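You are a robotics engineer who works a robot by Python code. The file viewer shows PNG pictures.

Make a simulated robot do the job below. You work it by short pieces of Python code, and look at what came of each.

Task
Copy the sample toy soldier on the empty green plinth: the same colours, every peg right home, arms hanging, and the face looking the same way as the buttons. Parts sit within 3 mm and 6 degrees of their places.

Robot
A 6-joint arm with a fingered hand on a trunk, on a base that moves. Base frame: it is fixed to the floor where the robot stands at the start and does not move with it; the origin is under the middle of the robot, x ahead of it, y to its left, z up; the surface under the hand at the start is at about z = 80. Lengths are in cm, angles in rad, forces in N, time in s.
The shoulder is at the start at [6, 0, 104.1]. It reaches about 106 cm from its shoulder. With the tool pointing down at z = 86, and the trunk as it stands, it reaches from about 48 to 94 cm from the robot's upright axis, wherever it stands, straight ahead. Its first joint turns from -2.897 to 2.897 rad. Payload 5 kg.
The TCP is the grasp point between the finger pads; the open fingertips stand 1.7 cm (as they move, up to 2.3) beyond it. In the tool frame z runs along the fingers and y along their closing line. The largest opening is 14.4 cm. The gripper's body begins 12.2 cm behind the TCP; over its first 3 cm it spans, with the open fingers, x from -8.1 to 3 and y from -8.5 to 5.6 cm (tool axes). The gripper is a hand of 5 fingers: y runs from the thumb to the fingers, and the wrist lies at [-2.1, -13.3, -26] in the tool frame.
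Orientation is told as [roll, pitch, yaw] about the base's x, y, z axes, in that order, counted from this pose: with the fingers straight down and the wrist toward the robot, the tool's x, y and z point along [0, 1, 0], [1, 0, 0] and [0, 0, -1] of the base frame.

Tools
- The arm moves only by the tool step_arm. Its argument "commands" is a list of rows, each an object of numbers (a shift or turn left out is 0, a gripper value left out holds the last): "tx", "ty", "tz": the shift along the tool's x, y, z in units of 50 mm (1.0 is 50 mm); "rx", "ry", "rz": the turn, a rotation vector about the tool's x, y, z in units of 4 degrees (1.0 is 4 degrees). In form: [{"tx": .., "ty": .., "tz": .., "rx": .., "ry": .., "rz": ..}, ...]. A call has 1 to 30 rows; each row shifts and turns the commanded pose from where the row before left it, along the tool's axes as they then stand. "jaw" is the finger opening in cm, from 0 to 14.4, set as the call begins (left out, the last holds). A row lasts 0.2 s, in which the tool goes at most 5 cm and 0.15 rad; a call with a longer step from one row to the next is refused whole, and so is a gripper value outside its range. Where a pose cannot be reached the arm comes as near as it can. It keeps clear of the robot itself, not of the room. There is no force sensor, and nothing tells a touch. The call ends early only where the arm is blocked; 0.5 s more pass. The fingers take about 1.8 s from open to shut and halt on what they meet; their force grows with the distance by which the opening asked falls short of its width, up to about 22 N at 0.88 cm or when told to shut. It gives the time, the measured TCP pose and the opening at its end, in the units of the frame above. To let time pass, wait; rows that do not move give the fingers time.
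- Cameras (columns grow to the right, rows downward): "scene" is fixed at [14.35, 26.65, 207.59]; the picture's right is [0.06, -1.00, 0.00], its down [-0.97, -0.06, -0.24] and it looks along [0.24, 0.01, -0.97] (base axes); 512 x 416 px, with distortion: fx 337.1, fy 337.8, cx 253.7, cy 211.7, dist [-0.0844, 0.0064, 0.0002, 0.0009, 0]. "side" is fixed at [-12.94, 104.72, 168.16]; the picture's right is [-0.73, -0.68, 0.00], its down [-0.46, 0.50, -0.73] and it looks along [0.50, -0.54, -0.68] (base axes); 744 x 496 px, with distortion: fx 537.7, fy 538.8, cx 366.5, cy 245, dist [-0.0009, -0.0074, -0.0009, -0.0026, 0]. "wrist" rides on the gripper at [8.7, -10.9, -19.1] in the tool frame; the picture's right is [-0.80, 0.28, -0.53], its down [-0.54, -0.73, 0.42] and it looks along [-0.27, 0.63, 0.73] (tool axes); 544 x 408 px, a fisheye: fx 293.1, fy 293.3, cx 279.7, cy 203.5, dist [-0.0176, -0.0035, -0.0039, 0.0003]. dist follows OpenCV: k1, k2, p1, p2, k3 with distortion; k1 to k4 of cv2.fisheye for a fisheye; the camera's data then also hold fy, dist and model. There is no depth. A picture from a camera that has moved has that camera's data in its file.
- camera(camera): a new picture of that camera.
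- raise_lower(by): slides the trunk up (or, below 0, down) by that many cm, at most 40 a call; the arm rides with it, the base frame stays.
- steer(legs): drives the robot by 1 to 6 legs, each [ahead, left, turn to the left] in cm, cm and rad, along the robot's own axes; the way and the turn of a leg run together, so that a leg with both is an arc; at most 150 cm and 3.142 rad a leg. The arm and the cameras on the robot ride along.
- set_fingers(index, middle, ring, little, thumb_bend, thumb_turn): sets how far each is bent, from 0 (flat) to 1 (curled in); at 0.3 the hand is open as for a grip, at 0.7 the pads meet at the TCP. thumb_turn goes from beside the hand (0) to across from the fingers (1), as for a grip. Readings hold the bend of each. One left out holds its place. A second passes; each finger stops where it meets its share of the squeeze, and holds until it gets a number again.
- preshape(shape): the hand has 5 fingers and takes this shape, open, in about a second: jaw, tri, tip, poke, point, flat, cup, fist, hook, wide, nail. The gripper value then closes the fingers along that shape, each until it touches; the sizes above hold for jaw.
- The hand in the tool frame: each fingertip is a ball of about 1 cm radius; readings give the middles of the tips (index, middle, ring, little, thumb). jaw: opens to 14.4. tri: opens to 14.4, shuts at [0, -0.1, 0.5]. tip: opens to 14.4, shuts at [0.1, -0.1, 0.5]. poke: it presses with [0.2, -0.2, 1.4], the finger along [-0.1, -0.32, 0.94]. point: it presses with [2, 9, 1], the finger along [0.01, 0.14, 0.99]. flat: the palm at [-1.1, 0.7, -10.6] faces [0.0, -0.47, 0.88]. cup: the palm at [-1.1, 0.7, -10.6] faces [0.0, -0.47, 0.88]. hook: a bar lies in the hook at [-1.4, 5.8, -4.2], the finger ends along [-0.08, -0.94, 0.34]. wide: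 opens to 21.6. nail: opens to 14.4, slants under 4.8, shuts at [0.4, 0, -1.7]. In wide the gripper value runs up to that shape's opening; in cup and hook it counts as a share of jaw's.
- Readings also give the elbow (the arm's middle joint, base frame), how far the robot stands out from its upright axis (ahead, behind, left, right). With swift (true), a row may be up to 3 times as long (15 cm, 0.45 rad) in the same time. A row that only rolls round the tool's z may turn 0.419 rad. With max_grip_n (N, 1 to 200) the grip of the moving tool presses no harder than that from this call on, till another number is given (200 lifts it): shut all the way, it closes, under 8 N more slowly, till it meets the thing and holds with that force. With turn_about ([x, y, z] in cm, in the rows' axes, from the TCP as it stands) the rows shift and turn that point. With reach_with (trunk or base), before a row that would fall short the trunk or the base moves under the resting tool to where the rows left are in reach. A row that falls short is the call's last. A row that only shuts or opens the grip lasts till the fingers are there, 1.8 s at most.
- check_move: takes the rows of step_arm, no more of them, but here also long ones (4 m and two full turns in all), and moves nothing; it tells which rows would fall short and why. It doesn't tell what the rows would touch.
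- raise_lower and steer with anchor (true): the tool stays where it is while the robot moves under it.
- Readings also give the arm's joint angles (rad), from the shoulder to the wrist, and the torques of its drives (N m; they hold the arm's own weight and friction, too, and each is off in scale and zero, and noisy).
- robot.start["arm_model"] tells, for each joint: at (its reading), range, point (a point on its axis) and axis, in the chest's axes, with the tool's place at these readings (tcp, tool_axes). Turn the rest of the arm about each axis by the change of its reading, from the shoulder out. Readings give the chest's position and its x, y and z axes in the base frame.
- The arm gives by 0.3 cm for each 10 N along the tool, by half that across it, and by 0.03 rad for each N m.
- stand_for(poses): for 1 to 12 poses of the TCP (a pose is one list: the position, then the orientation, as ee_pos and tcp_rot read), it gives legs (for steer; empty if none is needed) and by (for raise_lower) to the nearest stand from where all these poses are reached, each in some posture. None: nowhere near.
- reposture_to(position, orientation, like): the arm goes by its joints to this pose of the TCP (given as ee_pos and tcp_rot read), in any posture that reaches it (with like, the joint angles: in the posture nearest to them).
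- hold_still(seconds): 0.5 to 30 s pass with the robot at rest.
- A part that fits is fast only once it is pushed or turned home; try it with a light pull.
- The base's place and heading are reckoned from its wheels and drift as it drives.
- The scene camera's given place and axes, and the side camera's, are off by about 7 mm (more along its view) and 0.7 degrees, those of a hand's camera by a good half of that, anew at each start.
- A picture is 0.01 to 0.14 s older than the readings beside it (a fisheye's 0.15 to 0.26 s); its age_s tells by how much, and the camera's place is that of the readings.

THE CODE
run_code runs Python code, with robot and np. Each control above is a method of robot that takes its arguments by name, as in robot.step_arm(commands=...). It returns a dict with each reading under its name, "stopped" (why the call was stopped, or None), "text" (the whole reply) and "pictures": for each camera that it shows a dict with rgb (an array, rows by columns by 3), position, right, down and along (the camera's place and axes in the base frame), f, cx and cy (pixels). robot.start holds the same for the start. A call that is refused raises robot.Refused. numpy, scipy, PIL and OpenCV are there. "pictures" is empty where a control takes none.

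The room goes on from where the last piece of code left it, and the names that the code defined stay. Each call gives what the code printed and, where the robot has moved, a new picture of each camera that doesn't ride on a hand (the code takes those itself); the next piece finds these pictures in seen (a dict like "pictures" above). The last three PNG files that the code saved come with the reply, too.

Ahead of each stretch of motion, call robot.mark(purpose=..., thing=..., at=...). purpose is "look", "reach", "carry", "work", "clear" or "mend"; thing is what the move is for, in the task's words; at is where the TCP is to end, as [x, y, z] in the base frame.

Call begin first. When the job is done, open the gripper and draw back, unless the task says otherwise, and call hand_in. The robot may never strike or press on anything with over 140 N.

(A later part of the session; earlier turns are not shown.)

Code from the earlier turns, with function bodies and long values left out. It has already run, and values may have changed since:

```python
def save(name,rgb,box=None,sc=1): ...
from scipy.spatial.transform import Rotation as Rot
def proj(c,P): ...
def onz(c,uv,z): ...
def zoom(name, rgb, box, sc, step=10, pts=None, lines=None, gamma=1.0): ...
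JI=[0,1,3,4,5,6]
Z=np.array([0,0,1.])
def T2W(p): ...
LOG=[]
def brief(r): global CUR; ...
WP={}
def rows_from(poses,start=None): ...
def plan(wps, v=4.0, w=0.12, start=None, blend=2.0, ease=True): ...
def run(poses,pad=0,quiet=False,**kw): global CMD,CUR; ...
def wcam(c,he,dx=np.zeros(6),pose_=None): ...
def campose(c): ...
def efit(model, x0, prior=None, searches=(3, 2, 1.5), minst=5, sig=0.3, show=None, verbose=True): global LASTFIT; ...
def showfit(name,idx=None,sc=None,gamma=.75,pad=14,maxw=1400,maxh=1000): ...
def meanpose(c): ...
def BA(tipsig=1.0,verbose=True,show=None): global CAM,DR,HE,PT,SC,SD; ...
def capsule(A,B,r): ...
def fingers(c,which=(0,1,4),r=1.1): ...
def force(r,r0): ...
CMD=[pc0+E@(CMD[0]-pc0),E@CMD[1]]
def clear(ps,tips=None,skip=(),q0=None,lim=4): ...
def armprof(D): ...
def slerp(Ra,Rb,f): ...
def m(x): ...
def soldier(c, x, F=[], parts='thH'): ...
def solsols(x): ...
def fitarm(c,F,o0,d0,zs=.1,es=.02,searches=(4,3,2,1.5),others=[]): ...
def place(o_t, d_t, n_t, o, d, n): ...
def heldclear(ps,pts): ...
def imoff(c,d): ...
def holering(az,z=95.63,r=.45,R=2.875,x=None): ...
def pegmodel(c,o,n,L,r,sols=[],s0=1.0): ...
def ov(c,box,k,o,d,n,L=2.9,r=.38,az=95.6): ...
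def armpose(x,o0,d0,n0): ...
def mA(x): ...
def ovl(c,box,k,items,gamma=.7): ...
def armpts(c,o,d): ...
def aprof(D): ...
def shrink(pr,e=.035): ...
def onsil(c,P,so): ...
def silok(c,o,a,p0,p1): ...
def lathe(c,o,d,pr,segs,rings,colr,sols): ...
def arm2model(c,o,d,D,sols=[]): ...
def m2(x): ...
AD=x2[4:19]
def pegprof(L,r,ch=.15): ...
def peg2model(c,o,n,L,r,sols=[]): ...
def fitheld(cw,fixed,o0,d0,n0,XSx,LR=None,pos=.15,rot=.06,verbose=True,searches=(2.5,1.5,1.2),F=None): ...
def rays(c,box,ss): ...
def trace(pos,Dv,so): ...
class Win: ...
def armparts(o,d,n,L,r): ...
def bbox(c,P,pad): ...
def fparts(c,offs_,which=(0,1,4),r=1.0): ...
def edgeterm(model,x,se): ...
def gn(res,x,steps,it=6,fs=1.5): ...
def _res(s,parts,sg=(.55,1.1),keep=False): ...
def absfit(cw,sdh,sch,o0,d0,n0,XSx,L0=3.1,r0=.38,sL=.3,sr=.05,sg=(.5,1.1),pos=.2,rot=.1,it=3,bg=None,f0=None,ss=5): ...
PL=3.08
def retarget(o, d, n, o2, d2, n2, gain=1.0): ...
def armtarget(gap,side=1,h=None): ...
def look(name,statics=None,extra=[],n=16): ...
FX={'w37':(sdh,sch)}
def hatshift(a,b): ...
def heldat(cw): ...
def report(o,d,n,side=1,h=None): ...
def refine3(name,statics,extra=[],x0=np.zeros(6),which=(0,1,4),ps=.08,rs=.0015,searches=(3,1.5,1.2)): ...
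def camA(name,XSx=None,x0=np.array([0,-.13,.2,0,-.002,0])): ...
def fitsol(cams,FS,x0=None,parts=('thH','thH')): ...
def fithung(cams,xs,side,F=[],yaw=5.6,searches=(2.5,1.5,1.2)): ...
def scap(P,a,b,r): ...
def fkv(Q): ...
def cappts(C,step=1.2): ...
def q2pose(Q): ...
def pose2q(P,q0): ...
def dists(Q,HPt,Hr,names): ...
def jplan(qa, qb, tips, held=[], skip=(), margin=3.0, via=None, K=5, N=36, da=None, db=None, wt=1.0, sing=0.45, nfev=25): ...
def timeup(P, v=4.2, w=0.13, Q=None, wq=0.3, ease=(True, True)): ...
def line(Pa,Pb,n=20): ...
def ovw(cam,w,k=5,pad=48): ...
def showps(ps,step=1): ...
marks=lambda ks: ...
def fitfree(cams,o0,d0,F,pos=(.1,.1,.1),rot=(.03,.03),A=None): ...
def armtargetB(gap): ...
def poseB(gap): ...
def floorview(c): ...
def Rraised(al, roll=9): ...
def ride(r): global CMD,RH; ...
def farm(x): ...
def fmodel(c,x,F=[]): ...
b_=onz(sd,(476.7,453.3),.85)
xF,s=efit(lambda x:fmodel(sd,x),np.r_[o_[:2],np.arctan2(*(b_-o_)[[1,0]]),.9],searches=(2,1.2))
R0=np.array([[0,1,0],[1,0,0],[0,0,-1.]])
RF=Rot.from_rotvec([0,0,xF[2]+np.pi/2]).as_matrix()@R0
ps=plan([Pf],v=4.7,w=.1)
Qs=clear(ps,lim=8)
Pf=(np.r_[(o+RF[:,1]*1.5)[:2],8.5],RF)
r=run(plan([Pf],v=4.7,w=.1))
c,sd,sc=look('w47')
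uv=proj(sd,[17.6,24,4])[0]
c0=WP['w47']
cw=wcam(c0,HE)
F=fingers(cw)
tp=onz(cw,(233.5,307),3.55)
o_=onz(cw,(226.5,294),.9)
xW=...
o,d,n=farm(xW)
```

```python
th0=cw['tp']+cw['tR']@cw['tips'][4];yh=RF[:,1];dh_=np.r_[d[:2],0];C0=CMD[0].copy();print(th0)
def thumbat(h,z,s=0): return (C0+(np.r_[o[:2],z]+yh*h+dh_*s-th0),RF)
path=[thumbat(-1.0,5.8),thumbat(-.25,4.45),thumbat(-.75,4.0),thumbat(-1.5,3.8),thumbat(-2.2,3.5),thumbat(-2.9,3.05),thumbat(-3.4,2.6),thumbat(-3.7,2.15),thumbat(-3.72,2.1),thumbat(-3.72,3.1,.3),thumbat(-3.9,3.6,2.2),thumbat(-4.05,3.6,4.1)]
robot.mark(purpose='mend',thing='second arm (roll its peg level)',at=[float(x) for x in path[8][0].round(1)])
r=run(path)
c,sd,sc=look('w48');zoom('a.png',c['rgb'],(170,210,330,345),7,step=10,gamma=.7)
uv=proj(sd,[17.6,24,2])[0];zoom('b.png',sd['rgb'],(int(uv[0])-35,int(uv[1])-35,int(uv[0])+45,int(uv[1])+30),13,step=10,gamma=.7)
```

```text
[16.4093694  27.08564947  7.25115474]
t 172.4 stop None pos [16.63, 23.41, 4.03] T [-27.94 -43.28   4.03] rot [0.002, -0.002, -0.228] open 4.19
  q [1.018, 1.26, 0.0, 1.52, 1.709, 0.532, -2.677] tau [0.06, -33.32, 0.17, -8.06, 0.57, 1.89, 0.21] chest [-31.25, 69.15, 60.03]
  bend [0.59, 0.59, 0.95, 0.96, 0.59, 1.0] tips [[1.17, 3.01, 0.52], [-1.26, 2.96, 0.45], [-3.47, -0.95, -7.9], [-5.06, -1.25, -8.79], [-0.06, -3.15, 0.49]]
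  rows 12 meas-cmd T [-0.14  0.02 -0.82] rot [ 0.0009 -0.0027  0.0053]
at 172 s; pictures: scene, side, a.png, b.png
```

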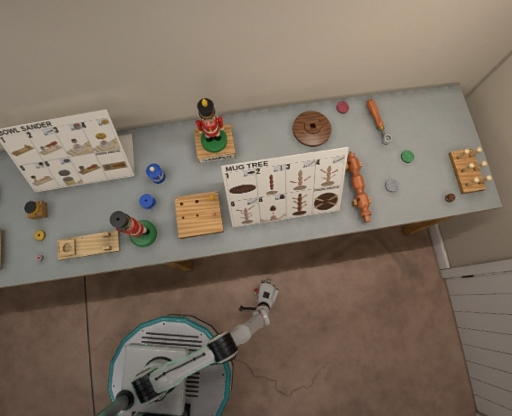

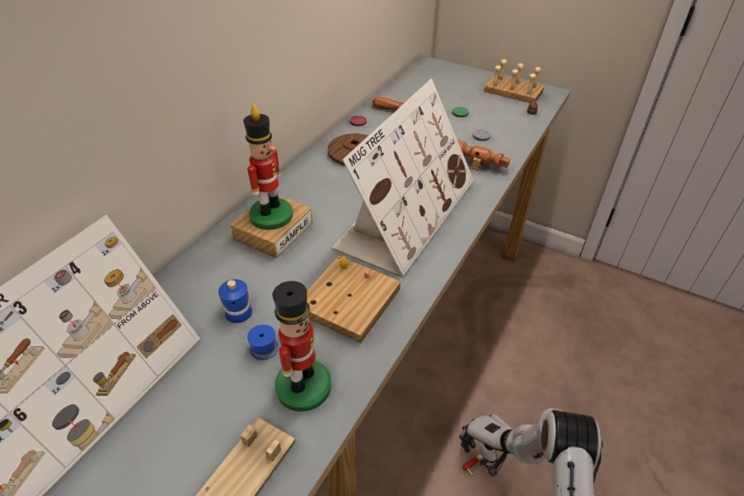

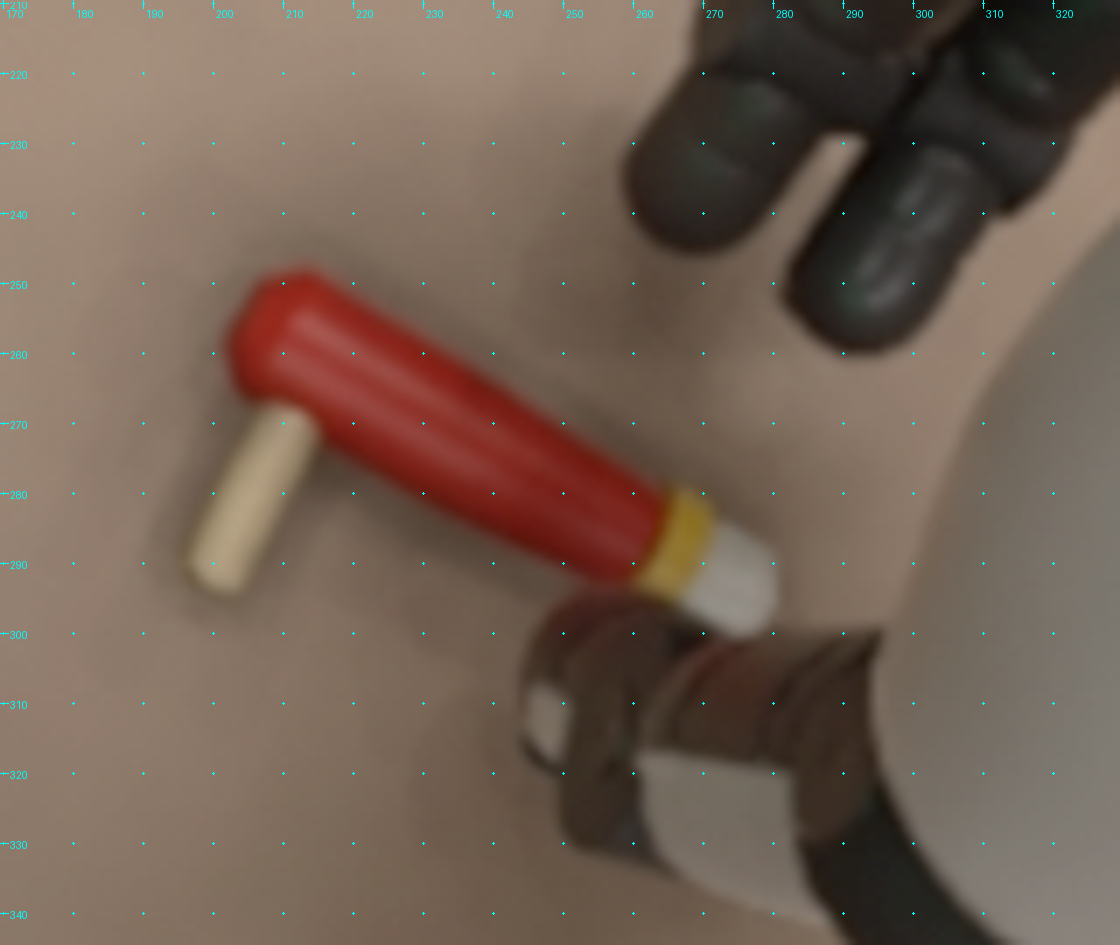

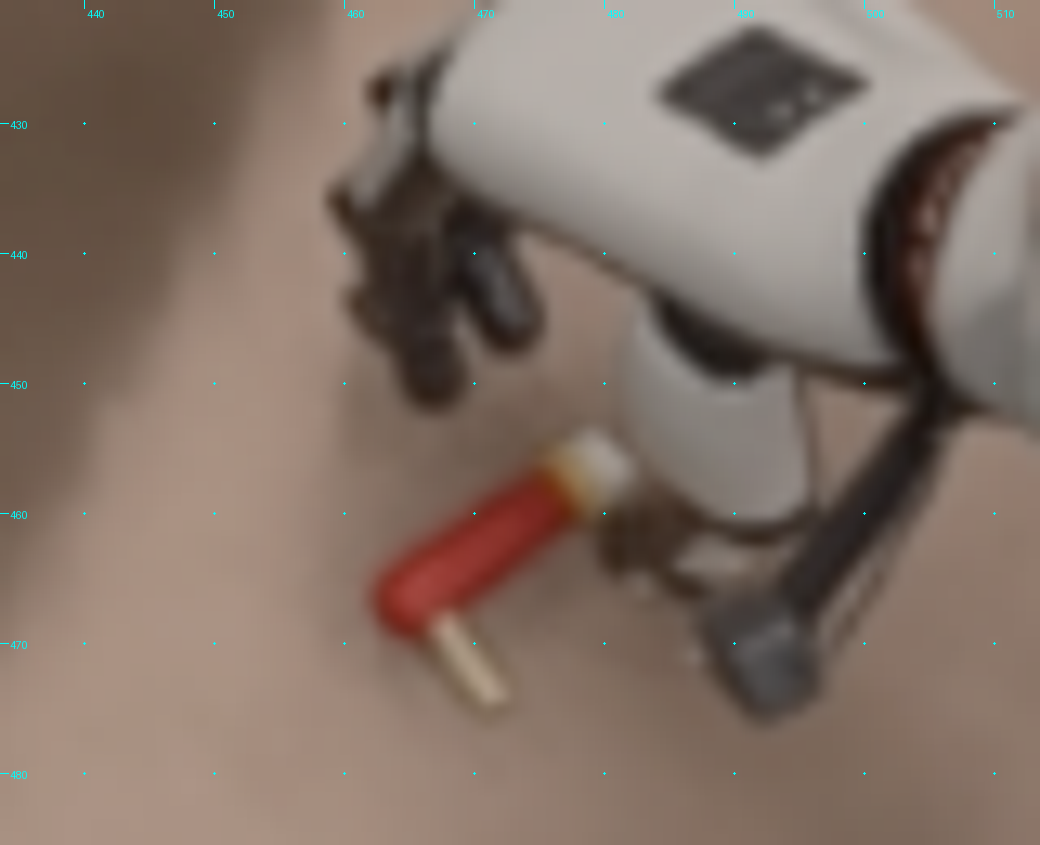

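```python
c0=WP['w48'];meanpose(c0);cw=wcam(c0,HE);F=fingers(cw)
o_=onz(cw,(214,262),.9);b_=onz(cw,(274,292),.85)
xS,s=efit(lambda x:fmodel(sd,x),np.r_[onz(sd,(465.5,466.3),.9)[:2],-1.78,-.14],searches=(2,1.2));print('side: yaw',np.degrees(xS[2])+90,'peg elev',np.degrees(xS[3]))
xW,s=efit(lambda x:fmodel(wcam(c0,HE,np.r_[0,0,x[4],0,0,0]),x,F),np.r_[o_[:2],np.arctan2(*(b_-o_)[[1,0]]),-.14,0],prior=lambda x:np.r_[(x[3]+.14)/.06,x[4]/.2],searches=(3,2,1.2));print('yaw',np.degrees(xW[2])+90,'peg elev',np.degrees(xW[3]));showfit('a.png',sc=12,pad=8)
cw=wcam(c0,HE,np.r_[0,0,xW[4],0,0,0]);o,d,n=farm(xW);print('o in tool',(cw['tR'].T@(o-cw['tp'])).round(2),'d',(cw['tR'].T@d).round(3),'tips z',[(cw['tp']+cw['tR']@t)[2].round(2) for t in cw['tips'][[0,1,4]]],'drift',xW[:2]-xS[:2])
```

```text
n 206 med|r| px 0.22 x [17.061 26.996 -1.823  0.063] sd [0.036 0.034 0.01  0.055]
side: yaw -14.461087207285729 peg elev 3.591890467525449
n 142 med|r| px 0.21 x [16.975 27.337 -1.794  0.017 -0.19 ] sd [0.032 0.035 0.004 0.029 0.076]
yaw -12.80029132548907 peg elev 0.9947978691204413
o in tool [ 3.89 -0.48  3.06] d [-1.     0.005  0.009] tips z [np.float64(3.44), np.float64(3.51), np.float64(3.45)] drift [-0.08549731  0.34136206]
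at 172 s; pictures: a.png
```

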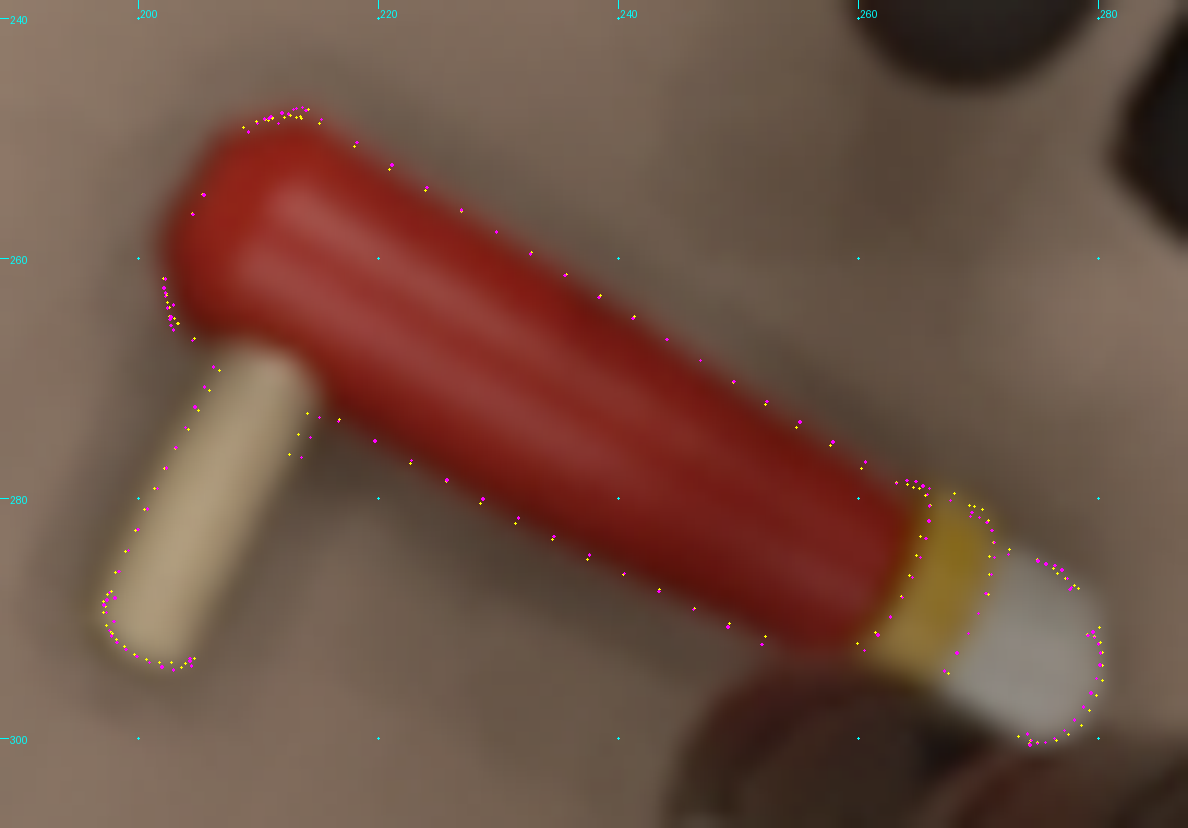

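```python
RG=CMD[1]@Rot.from_rotvec([-.035,0,0]).as_matrix()
ot=cw['tR'].T@(o-cw['tp']);sh_=cw['tR']@np.array([ot[0]-4.15,ot[1]+.08,0]);sh_[2]=0
G1=CMD[0]+sh_-Z*2.45;free=LOG[-1]
robot.mark(purpose='mend',thing='second arm (pick it up from the floor)',at=[float(x) for x in (G1-Z*.8).round(1)])
r=run([(CMD[0]+sh_*.7-Z*.7,slerp(CMD[1],RG,.5)),(CMD[0]+sh_-Z*1.6,RG),(G1+Z*.25,RG),(G1,RG)],jaw=3.0);force(LOG[-1],free)
c,sd,sc=look('w49',n=4);meanpose(c)
x,s=efit(lambda x:fmodel(wcam(c,HE,np.r_[x[:3],0,0,0]),xW,fingers(wcam(c,HE))),np.array([0,0,xW[4]]),prior=lambda x:(x-[0,0,xW[4]])/.15,searches=(3,2,1.2));showfit('a.png',sc=12,pad=12)
cw=wcam(c,HE,np.r_[x[:3],0,0,0]);print('o in tool',(cw['tR'].T@(o-cw['tp'])).round(2),'d',(cw['tR'].T@d).round(3),'tips z',[(cw['tp']+cw['tR']@t)[2].round(2) for t in cw['tips'][[0,1,4]]])
```

```text
t 173.7 stop None pos [16.21, 23.22, 1.77] T [-28.39 -43.38   1.77] rot [-0.004, -0.037, -0.23] open 3.08
  q [1.033, 1.325, 0.0, 1.482, 1.778, 0.578, -2.791] tau [1.28, -31.75, 0.03, -7.03, 0.35, 1.4, 0.13] chest [-31.25, 69.15, 60.04]
  bend [0.62, 0.62, 0.95, 0.97, 0.61, 1.0] tips [[1.21, 2.42, 0.5], [-1.24, 2.48, 0.54], [-3.47, -0.95, -7.9], [-5.19, -1.23, -8.88], [-0.01, -2.15, 0.27]]
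  rows 4 meas-cmd T [-0.13 -0.01 -0.63] rot [-0.0045 -0.0001  0.0031]
  dtau [ 1.22  1.57  1.03 -0.22 -0.49 -0.08] push T [-2.   0.9 -0.5]
n 86 med|r| px 0.30 x [ 0.016 -0.273 -0.42 ] sd [0.06  0.046 0.145]
o in tool [ 4.42 -0.37  0.44] d [-1.     0.006  0.016] tips z [np.float64(0.95), np.float64(0.92), np.float64(1.01)]
at 174 s; pictures: scene, side, a.png
```

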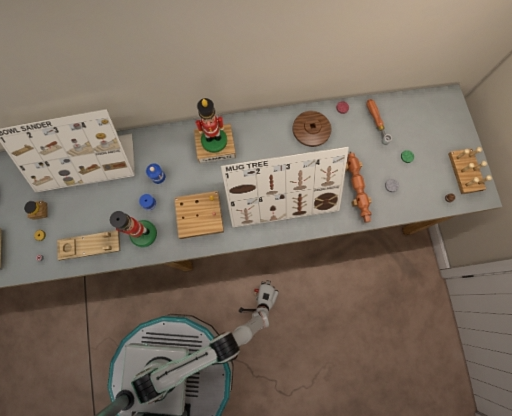

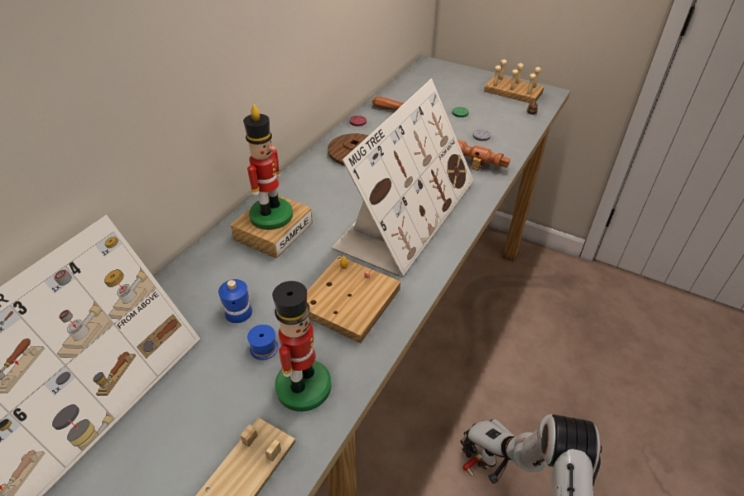

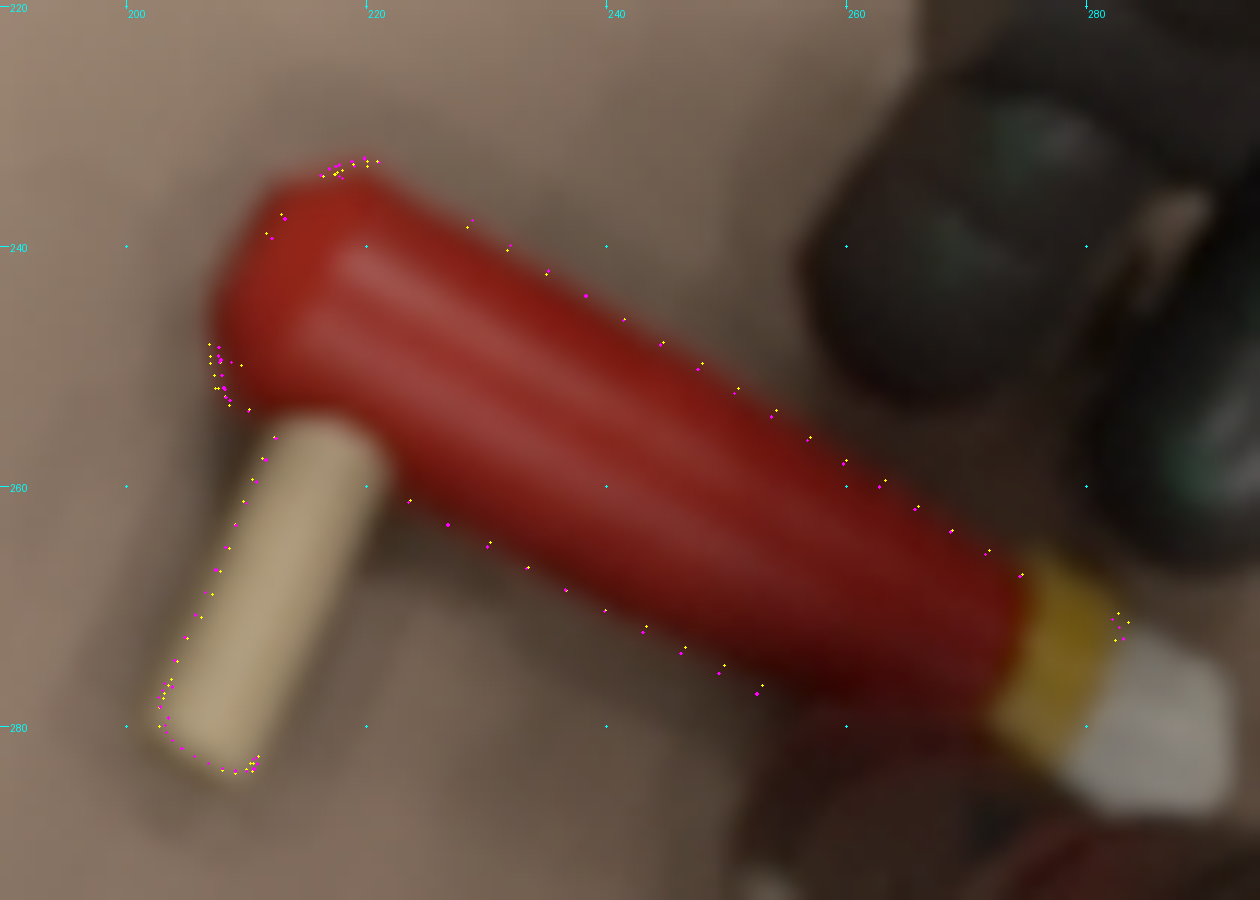

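```python
def tipsonly(c,r=.95):
    p,R=c['tp'],c['tR'];return [capsule(p+R@c['tips'][i],p+R@(c['tips'][i]+b),r) for i,b in((0,[0,1.6,-1.9]),(1,[0,1.6,-1.9]),(4,[0,-1.4,-2.6]))]
for nm in('w48','w49'):
    c=WP[nm];meanpose(c);print(nm,'ee',c['ee'][0].round(2),'campose',campose(c)[0].round(2))
    x,s=efit(lambda x:fmodel(wcam(c,HE,np.r_[x[:3],0,0,0]),np.r_[xW[:2],x[3:]],tipsonly(wcam(c,HE,np.r_[x[:3],0,0,0]))),np.r_[0,0,xW[4],xW[2:4]],prior=lambda x:np.r_[x[:3]/.5,(x[4]-.03)/.04],searches=(3,2,1.2))
    cw=wcam(c,HE,np.r_[x[:3],0,0,0]);print('   TCP z',cw['tp'][2].round(2),'o in tool',(cw['tR'].T@(o-cw['tp'])).round(2),'yaw',np.degrees(x[3])+90,'tips z',[(cw['tp']+cw['tR']@t)[2].round(2) for t in cw['tips'][[0,1,4]]])
showfit('a.png',sc=12,pad=12)
print([ (l['time'],l['joint torques']) for l in LOG[-4:]])
```

```text
w48 ee [16.63 23.41  4.03] campose [16.46 23.47  4.25]
n 152 med|r| px 0.21 x [ 0.005 -0.009 -0.207 -1.795  0.024] sd [0.031 0.035 0.075 0.004 0.026]
   TCP z 3.93 o in tool [ 3.89 -0.48  3.04] yaw -12.828560911013 tips z [np.float64(3.43), np.float64(3.49), np.float64(3.43)]
w49 ee [16.21 23.22  1.77] campose [16.37 23.23  1.8 ]
n 134 med|r| px 0.24 x [-0.068 -0.267 -0.2   -1.759  0.005] sd [0.04  0.036 0.08  0.004 0.022]
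   TCP z 1.58 o in tool [ 4.44 -0.29  0.66] yaw -10.796525624007714 tips z [np.float64(1.17), np.float64(1.14), np.float64(1.23)]
[(166.3, [0.34, -26.15, 0.07, -15.57, 1.52, -0.36, 0.15]), (169.6, [0.79, -32.18, 0.14, -8.51, 0.51, 1.84, 0.21]), (172.4, [0.06, -33.32, 0.17, -8.06, 0.57, 1.89, 0.21]), (173.7, [1.28, -31.75, 0.03, -7.03, 0.35, 1.4, 0.13])]
at 174 s; pictures: a.png
```

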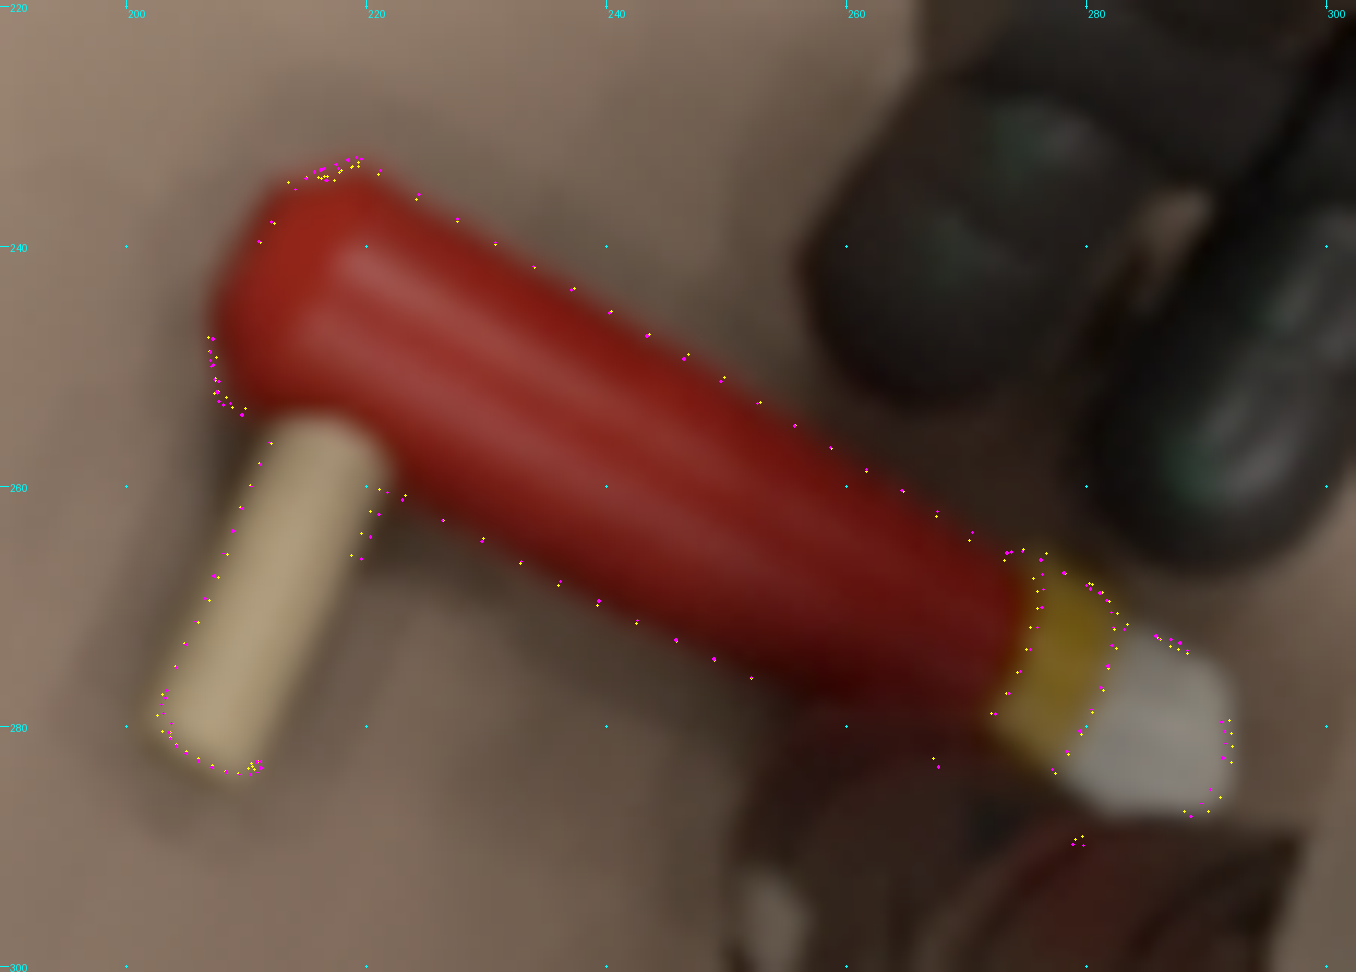

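```python
G2=(CMD[0]-Z*.15,RG);free2=LOG[-1]
r=run([G2],pad=0,quiet=True);force(LOG[-1],free2)
r=run([G2],jaw=0,max_grip_n=7);force(LOG[-1],free2)
c,sd,sc=look('w50',n=4);meanpose(c)
def inhand(c,o_t,d_t,n_t,pos=(.2,.2,.1),rot=(.1,.05,.08),others=[],dx=np.zeros(6),occ=[],searches=(3,2,1.2)):
    cw=wcam(c,HE,dx);p,R=cw['tp'],cw['tR'];F=tipsonly(cw);F2=fingers(cw,r=1.)+occ
    def f(x):
        Rr=Rot.from_rotvec(x[3:6]).as_matrix();return o_t+x[:3],Rr@d_t,Rr@n_t
    def m(x):
        o,d,n=f(x);o=p+R@o;d=R@d;n=R@n;L=[]
        for k,FF in [(cw,F+occ)]+[(k,F2) for k in others]:
            L+=[arm2model(k,o,d,AD,FF+[(o,n,pegprof(PL,.38))]),peg2model(k,o,n,PL,.4,FF+[(o,d,shrink(aprof(AD)))])]
        return L
    x,s=efit(m,np.zeros(6),prior=lambda x:x/np.r_[pos,rot],searches=searches,minst=4);o,d,n=f(x)
    print('in hand: o',o.round(3),'d',d.round(3),'n',n.round(3),'tip',(o+n*PL).round(3),'at thumb',(o+d*4.4).round(3));return o,d,n
IH=inhand(c,np.array([4.4,-.2,.55]),np.array([-1,.02,0]),np.array([-.02,-1,-.05]));showfit('a.png',sc=12,pad=12)
```

```text
rows 1 meas-cmd T [ 0.19 -0.2  -0.43] rot [-0.0045 -0.0001  0.0021]
  dtau [ 0.11  3.4   0.89 -0.22 -0.75 -0.12] push T [ 0.1 -0.7 -6.2]
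t 176.1 stop None pos [16.09, 23.25, 1.86] T [-28.5  -43.32   1.86] rot [0.001, -0.031, -0.228] open 0.84
  q [1.035, 1.321, 0.0, 1.484, 1.761, 0.572, -2.77] tau [-0.44, -28.72, 0.02, -8.14, 0.7, 1.85, 0.04] chest [-31.27, 69.17, 60.04]
  bend [0.68, 0.69, 0.98, 0.99, 0.66, 1.0] tips [[1.32, 1.3, 0.5], [-1.15, 1.22, 0.43], [-3.48, -1.02, -8.45], [-5.11, -0.97, -9.37], [0.04, -1.92, 0.46]]
  rows 1 meas-cmd T [-0.24  0.04 -0.39] rot [0.0026 0.0032 0.0053]
  dtau [-1.72  3.03 -1.11  0.35  0.45 -0.09] push T [ 6.9 -4.4 -9.9]
n 85 med|r| px 0.21 x [ 0.121 -0.234 -0.031  0.069  0.047 -0.058] sd [0.031 0.061 0.115 0.03  0.019 0.009]
in hand: o [ 4.521 -0.434  0.519] d [-0.996  0.076  0.05 ] n [-0.082 -0.991 -0.117] tip [ 4.269 -3.487  0.159] at thumb [ 0.139 -0.098  0.738]
at 176 s; pictures: scene, side, a.png
```

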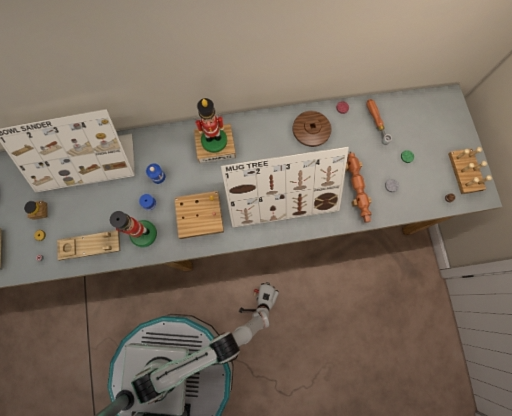

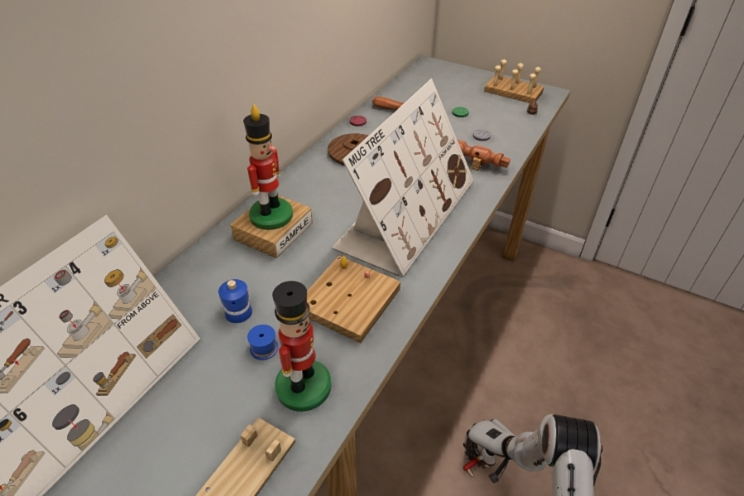

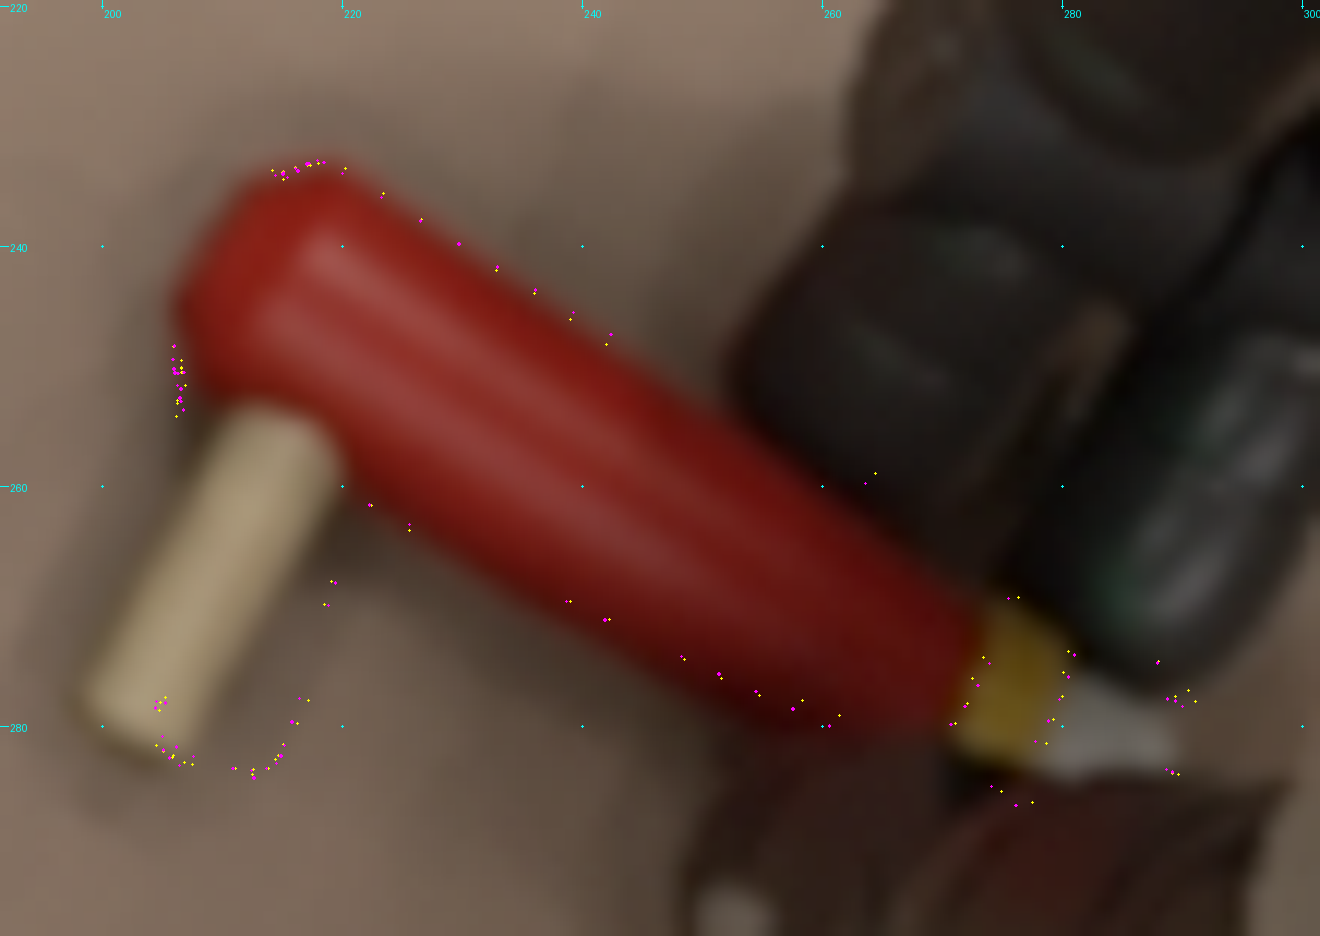

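```python
IH50=inhand(WP['w50'],np.array([4.45,-.3,.6]),np.array([-1,-.04,0]),np.array([.04,-1,0]),searches=(4,2,1.2))
robot.mark(purpose='carry',thing='second arm',at=[float(x) for x in T2W([-3.9,-4,94.3]).round(1)])
r=run([(CMD[0]+Z*z,RG) for z in(.4,1.0,1.8,2.6,3.4)])
c,sd,sc=look('w51',n=16);meanpose(c)
IH51=inhand(c,*IH50,searches=(4,2,1.2));showfit('a.png',sc=12,pad=14)
uv=proj(sd,[17.6,24,3])[0];zoom('b.png',sd['rgb'],(int(uv[0])-25,int(uv[1])-25,int(uv[0])+35,int(uv[1])+30),15,step=10,gamma=.7)
```

```text
n 128 med|r| px 0.23 x [-0.02   0.196  0.474 -0.003 -0.048  0.02 ] sd [0.034 0.058 0.115 0.032 0.017 0.008]
in hand: o [ 4.43  -0.104  1.074] d [-0.998 -0.06  -0.048] n [ 0.059 -0.999  0.005] tip [ 4.613 -3.181  1.09 ] at thumb [ 0.039 -0.366  0.863]
t 177.6 stop None pos [16.27, 23.37, 4.89] T [-28.3  -43.24   4.89] rot [-0.002, -0.04, -0.228] open 0.0
  q [1.037, 1.241, 0.0, 1.557, 1.756, 0.579, -2.766] tau [0.93, -32.61, -0.03, -8.3, 0.54, 2.04, 0.23] chest [-31.25, 69.15, 60.03]
  bend [0.7, 0.7, 0.95, 0.96, 0.7, 1.0] tips [[1.3, 0.75, 0.6], [-1.31, 0.69, 0.6], [-3.49, -1.0, -7.96], [-5.16, -1.23, -8.83], [-0.06, -0.89, 0.44]]
  rows 5 meas-cmd T [-0.03  0.12 -0.76] rot [-0.004  -0.0036  0.0052]
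n 53 med|r| px 0.13 x [ 0.087  0.019  0.036 -0.008 -0.089  0.076] sd [0.045 0.093 0.196 0.043 0.035 0.014]
in hand: o [ 4.517 -0.085  1.109] d [-0.982 -0.136 -0.135] n [ 0.134 -0.992  0.022] tip [ 4.929 -3.139  1.177] at thumb [ 0.195 -0.681  0.515]
at 178 s; pictures: scene, side, a.png, b.png
```

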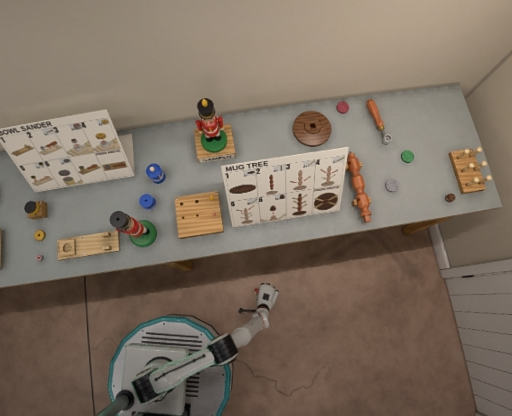

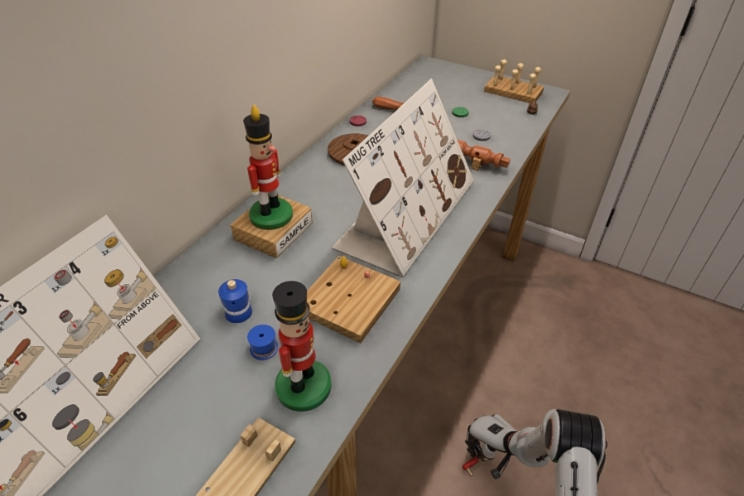

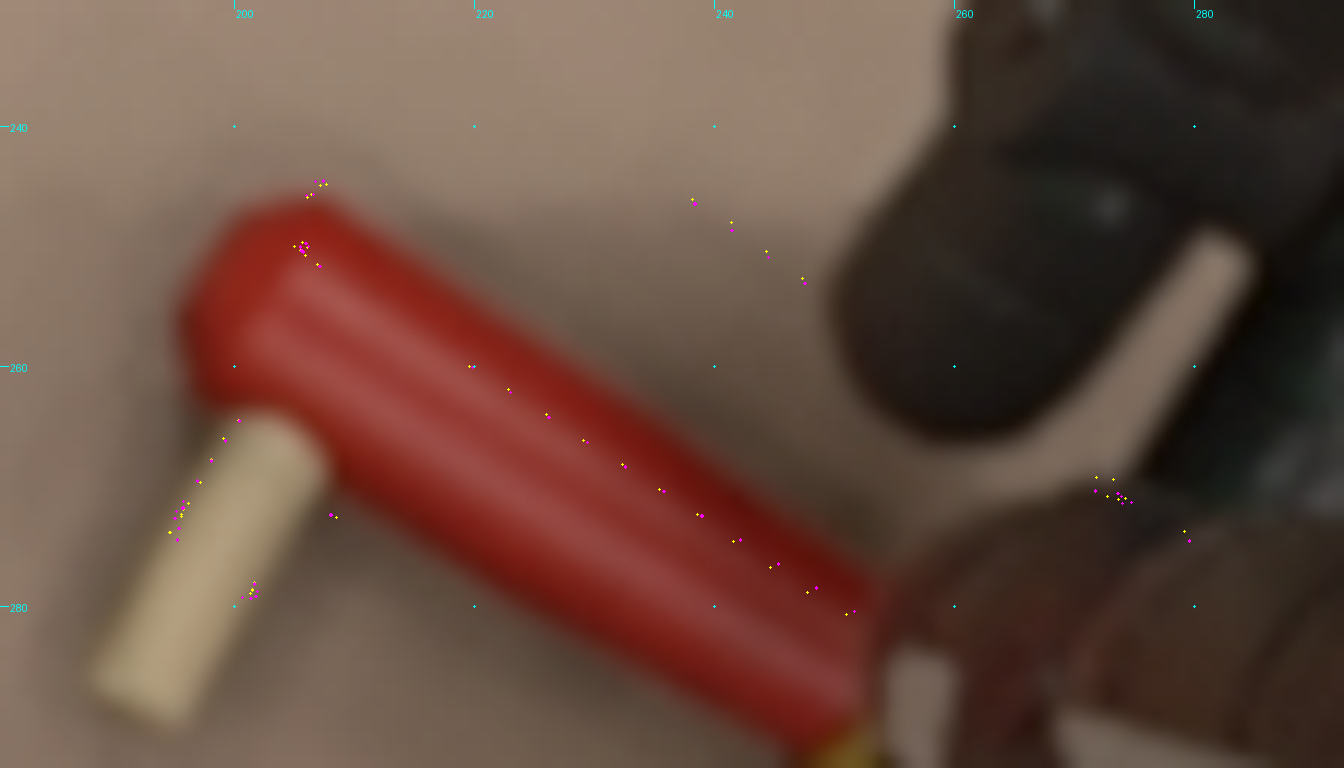

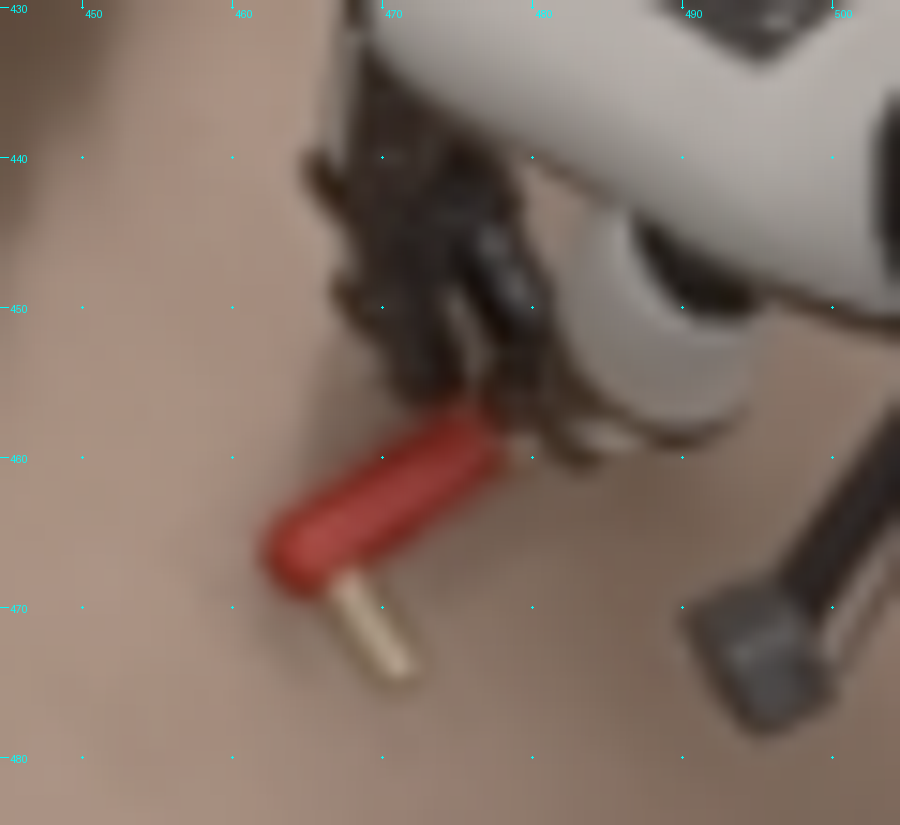

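```python
robot.mark(purpose='mend',thing='second arm (pick it up from the floor)',at=[16.2,23.2,0.6])
r=robot.preshape(shape='nail');brief(r)
r=run([(CMD[0],RF)],jaw=2.7)
c,sd,sc=look('w52',n=16);meanpose(c);zoom('a.png',c['rgb'],(170,170,370,350),6,step=10,gamma=.6)
uv=proj(sd,[17.6,24,5])[0];zoom('b.png',sd['rgb'],(int(uv[0])-30,int(uv[1])-40,int(uv[0])+45,int(uv[1])+30),13,step=10,gamma=.7)
```

```text
t 178.5 stop None pos [16.26, 23.34, 4.89] T [-28.32 -43.27   4.89] rot [0.0, -0.04, -0.228] open 12.97
  q [1.037, 1.241, 0.0, 1.555, 1.756, 0.579, -2.765] tau [0.57, -32.41, -0.06, -8.17, 0.54, 2.05, 0.24] chest [-31.25, 69.15, 60.03]
  bend [0.32, 0.91, 0.95, 0.96, 0.34, 0.98] tips [[0.16, 7.83, 0.55], [-1.27, -0.77, -6.18], [-3.49, -1.0, -7.96], [-5.21, -1.17, -8.77], [0.06, -7.84, 0.45]]
t 179.2 stop None pos [16.14, 23.2, 4.8] T [-28.47 -43.38   4.8 ] rot [0.0, -0.005, -0.228] open 9.41
  q [1.026, 1.239, 0.0, 1.538, 1.7, 0.534, -2.676] tau [0.77, -33.12, 0.01, -8.05, 0.65, 2.0, 0.16] chest [-31.25, 69.15, 60.03]
  bend [0.44, 0.93, 0.95, 0.96, 0.43, 0.99] tips [[0.03, 5.48, 0.61], [-1.3, -0.64, -6.65], [-3.49, -1.0, -7.96], [-5.21, -1.17, -8.77], [-0.09, -6.01, 0.4]]
  rows 1 meas-cmd T [-0.2  -0.01 -0.85] rot [-0.0022 -0.0045  0.0053]
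at 180 s; pictures: scene, side, a.png, b.png
```

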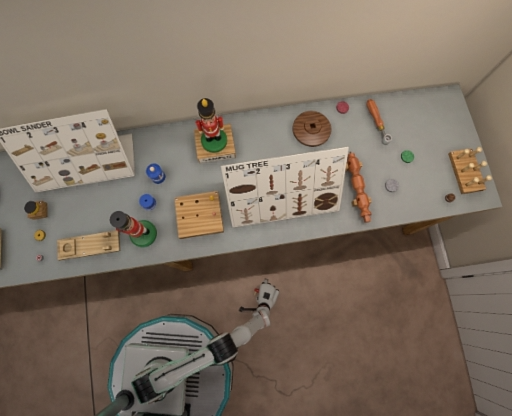

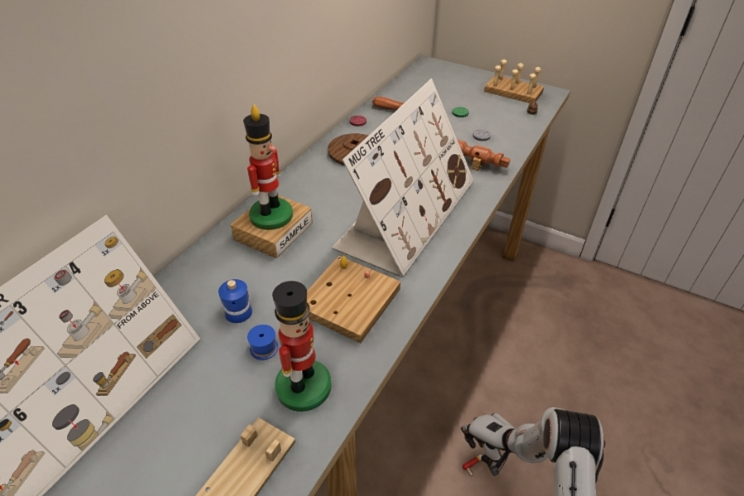

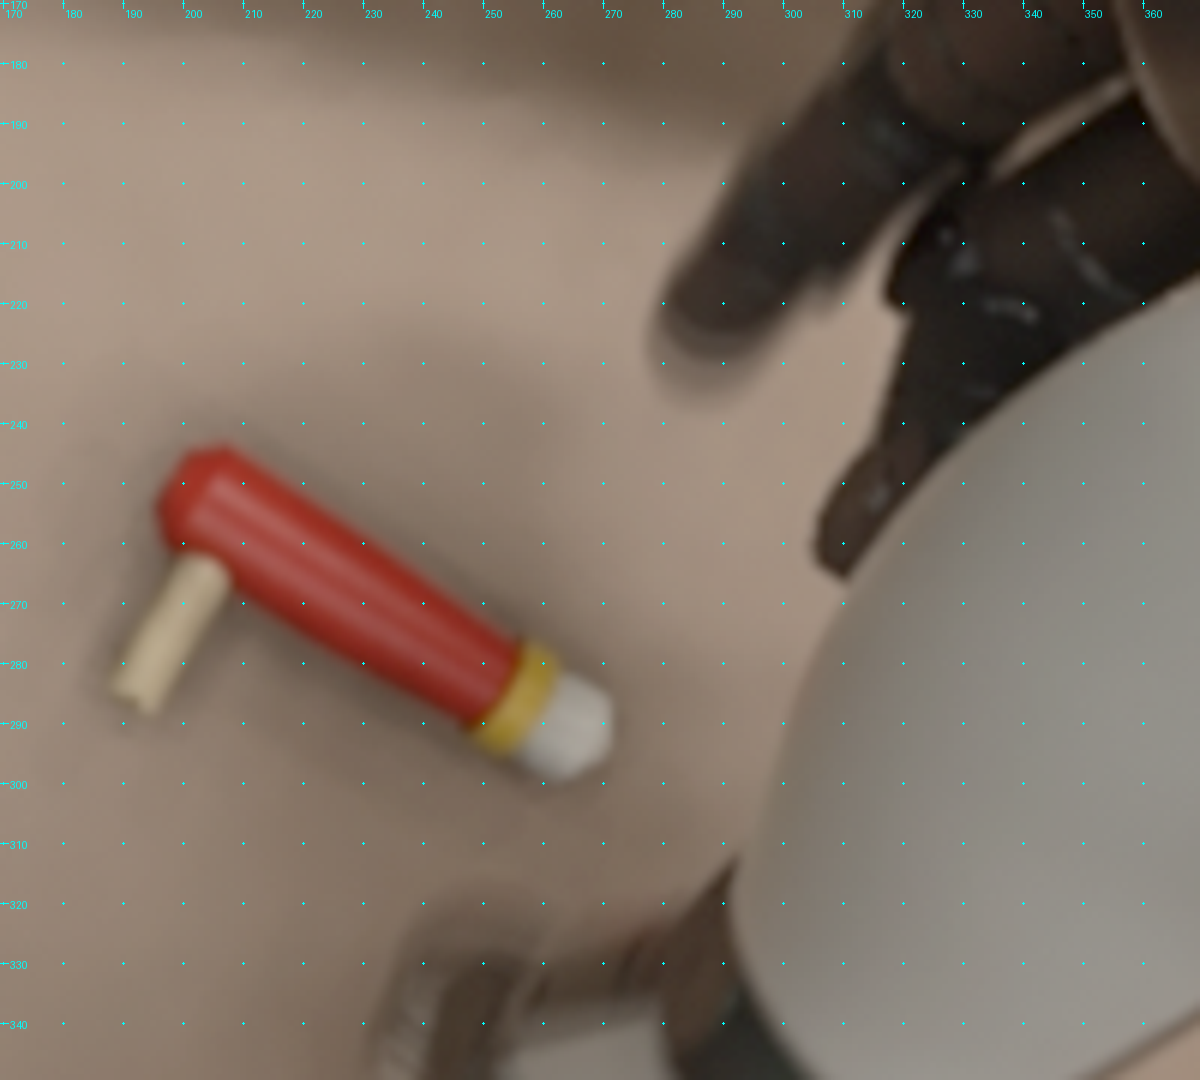

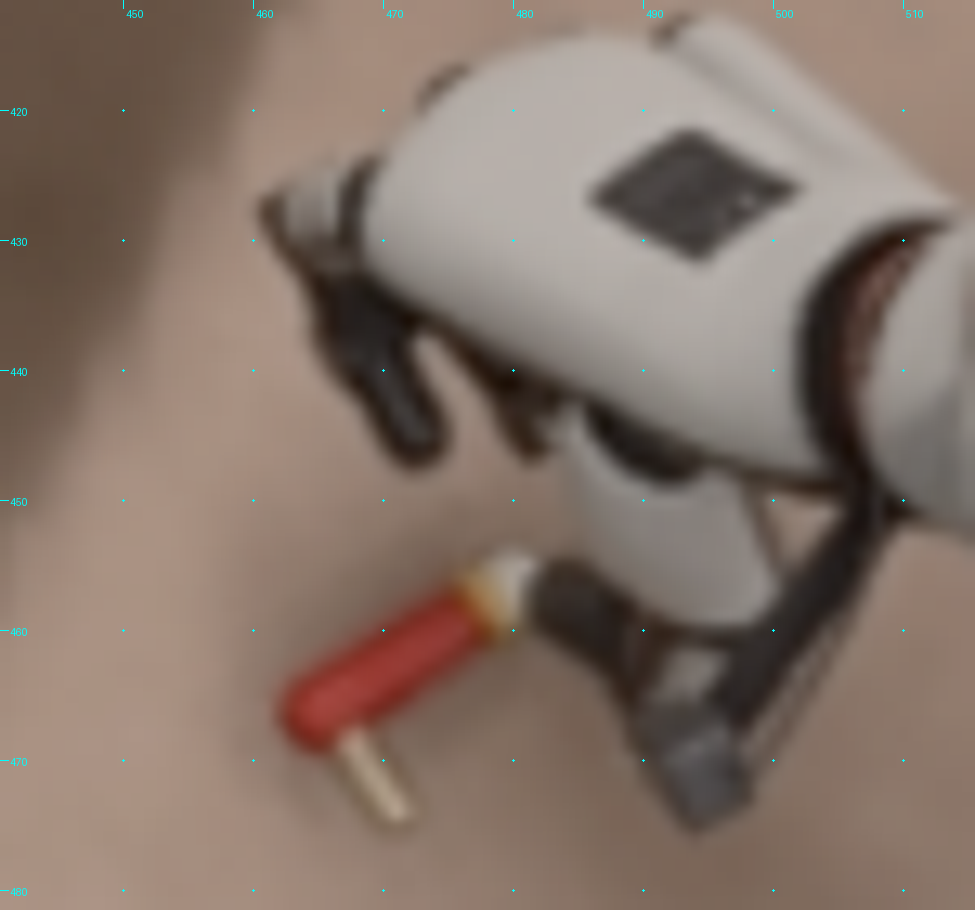

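```python
rc=robot.camera(camera='wrist');print(rc.keys());print(rc['text'][:600])
c,sd,sc=look('w52',n=16);meanpose(c);zoom('a.png',c['rgb'],(180,200,350,345),7,step=10,gamma=.5)
uv=proj(sd,[17.6,24,5])[0];zoom('b.png',sd['rgb'],(int(uv[0])-30,int(uv[1])-40,int(uv[0])+45,int(uv[1])+30),13,step=10,gamma=.7)
```

```text
dict_keys(['stopped', 'text', 'taken', 'pictures'])
taken
at 180 s; pictures: a.png, b.png
```

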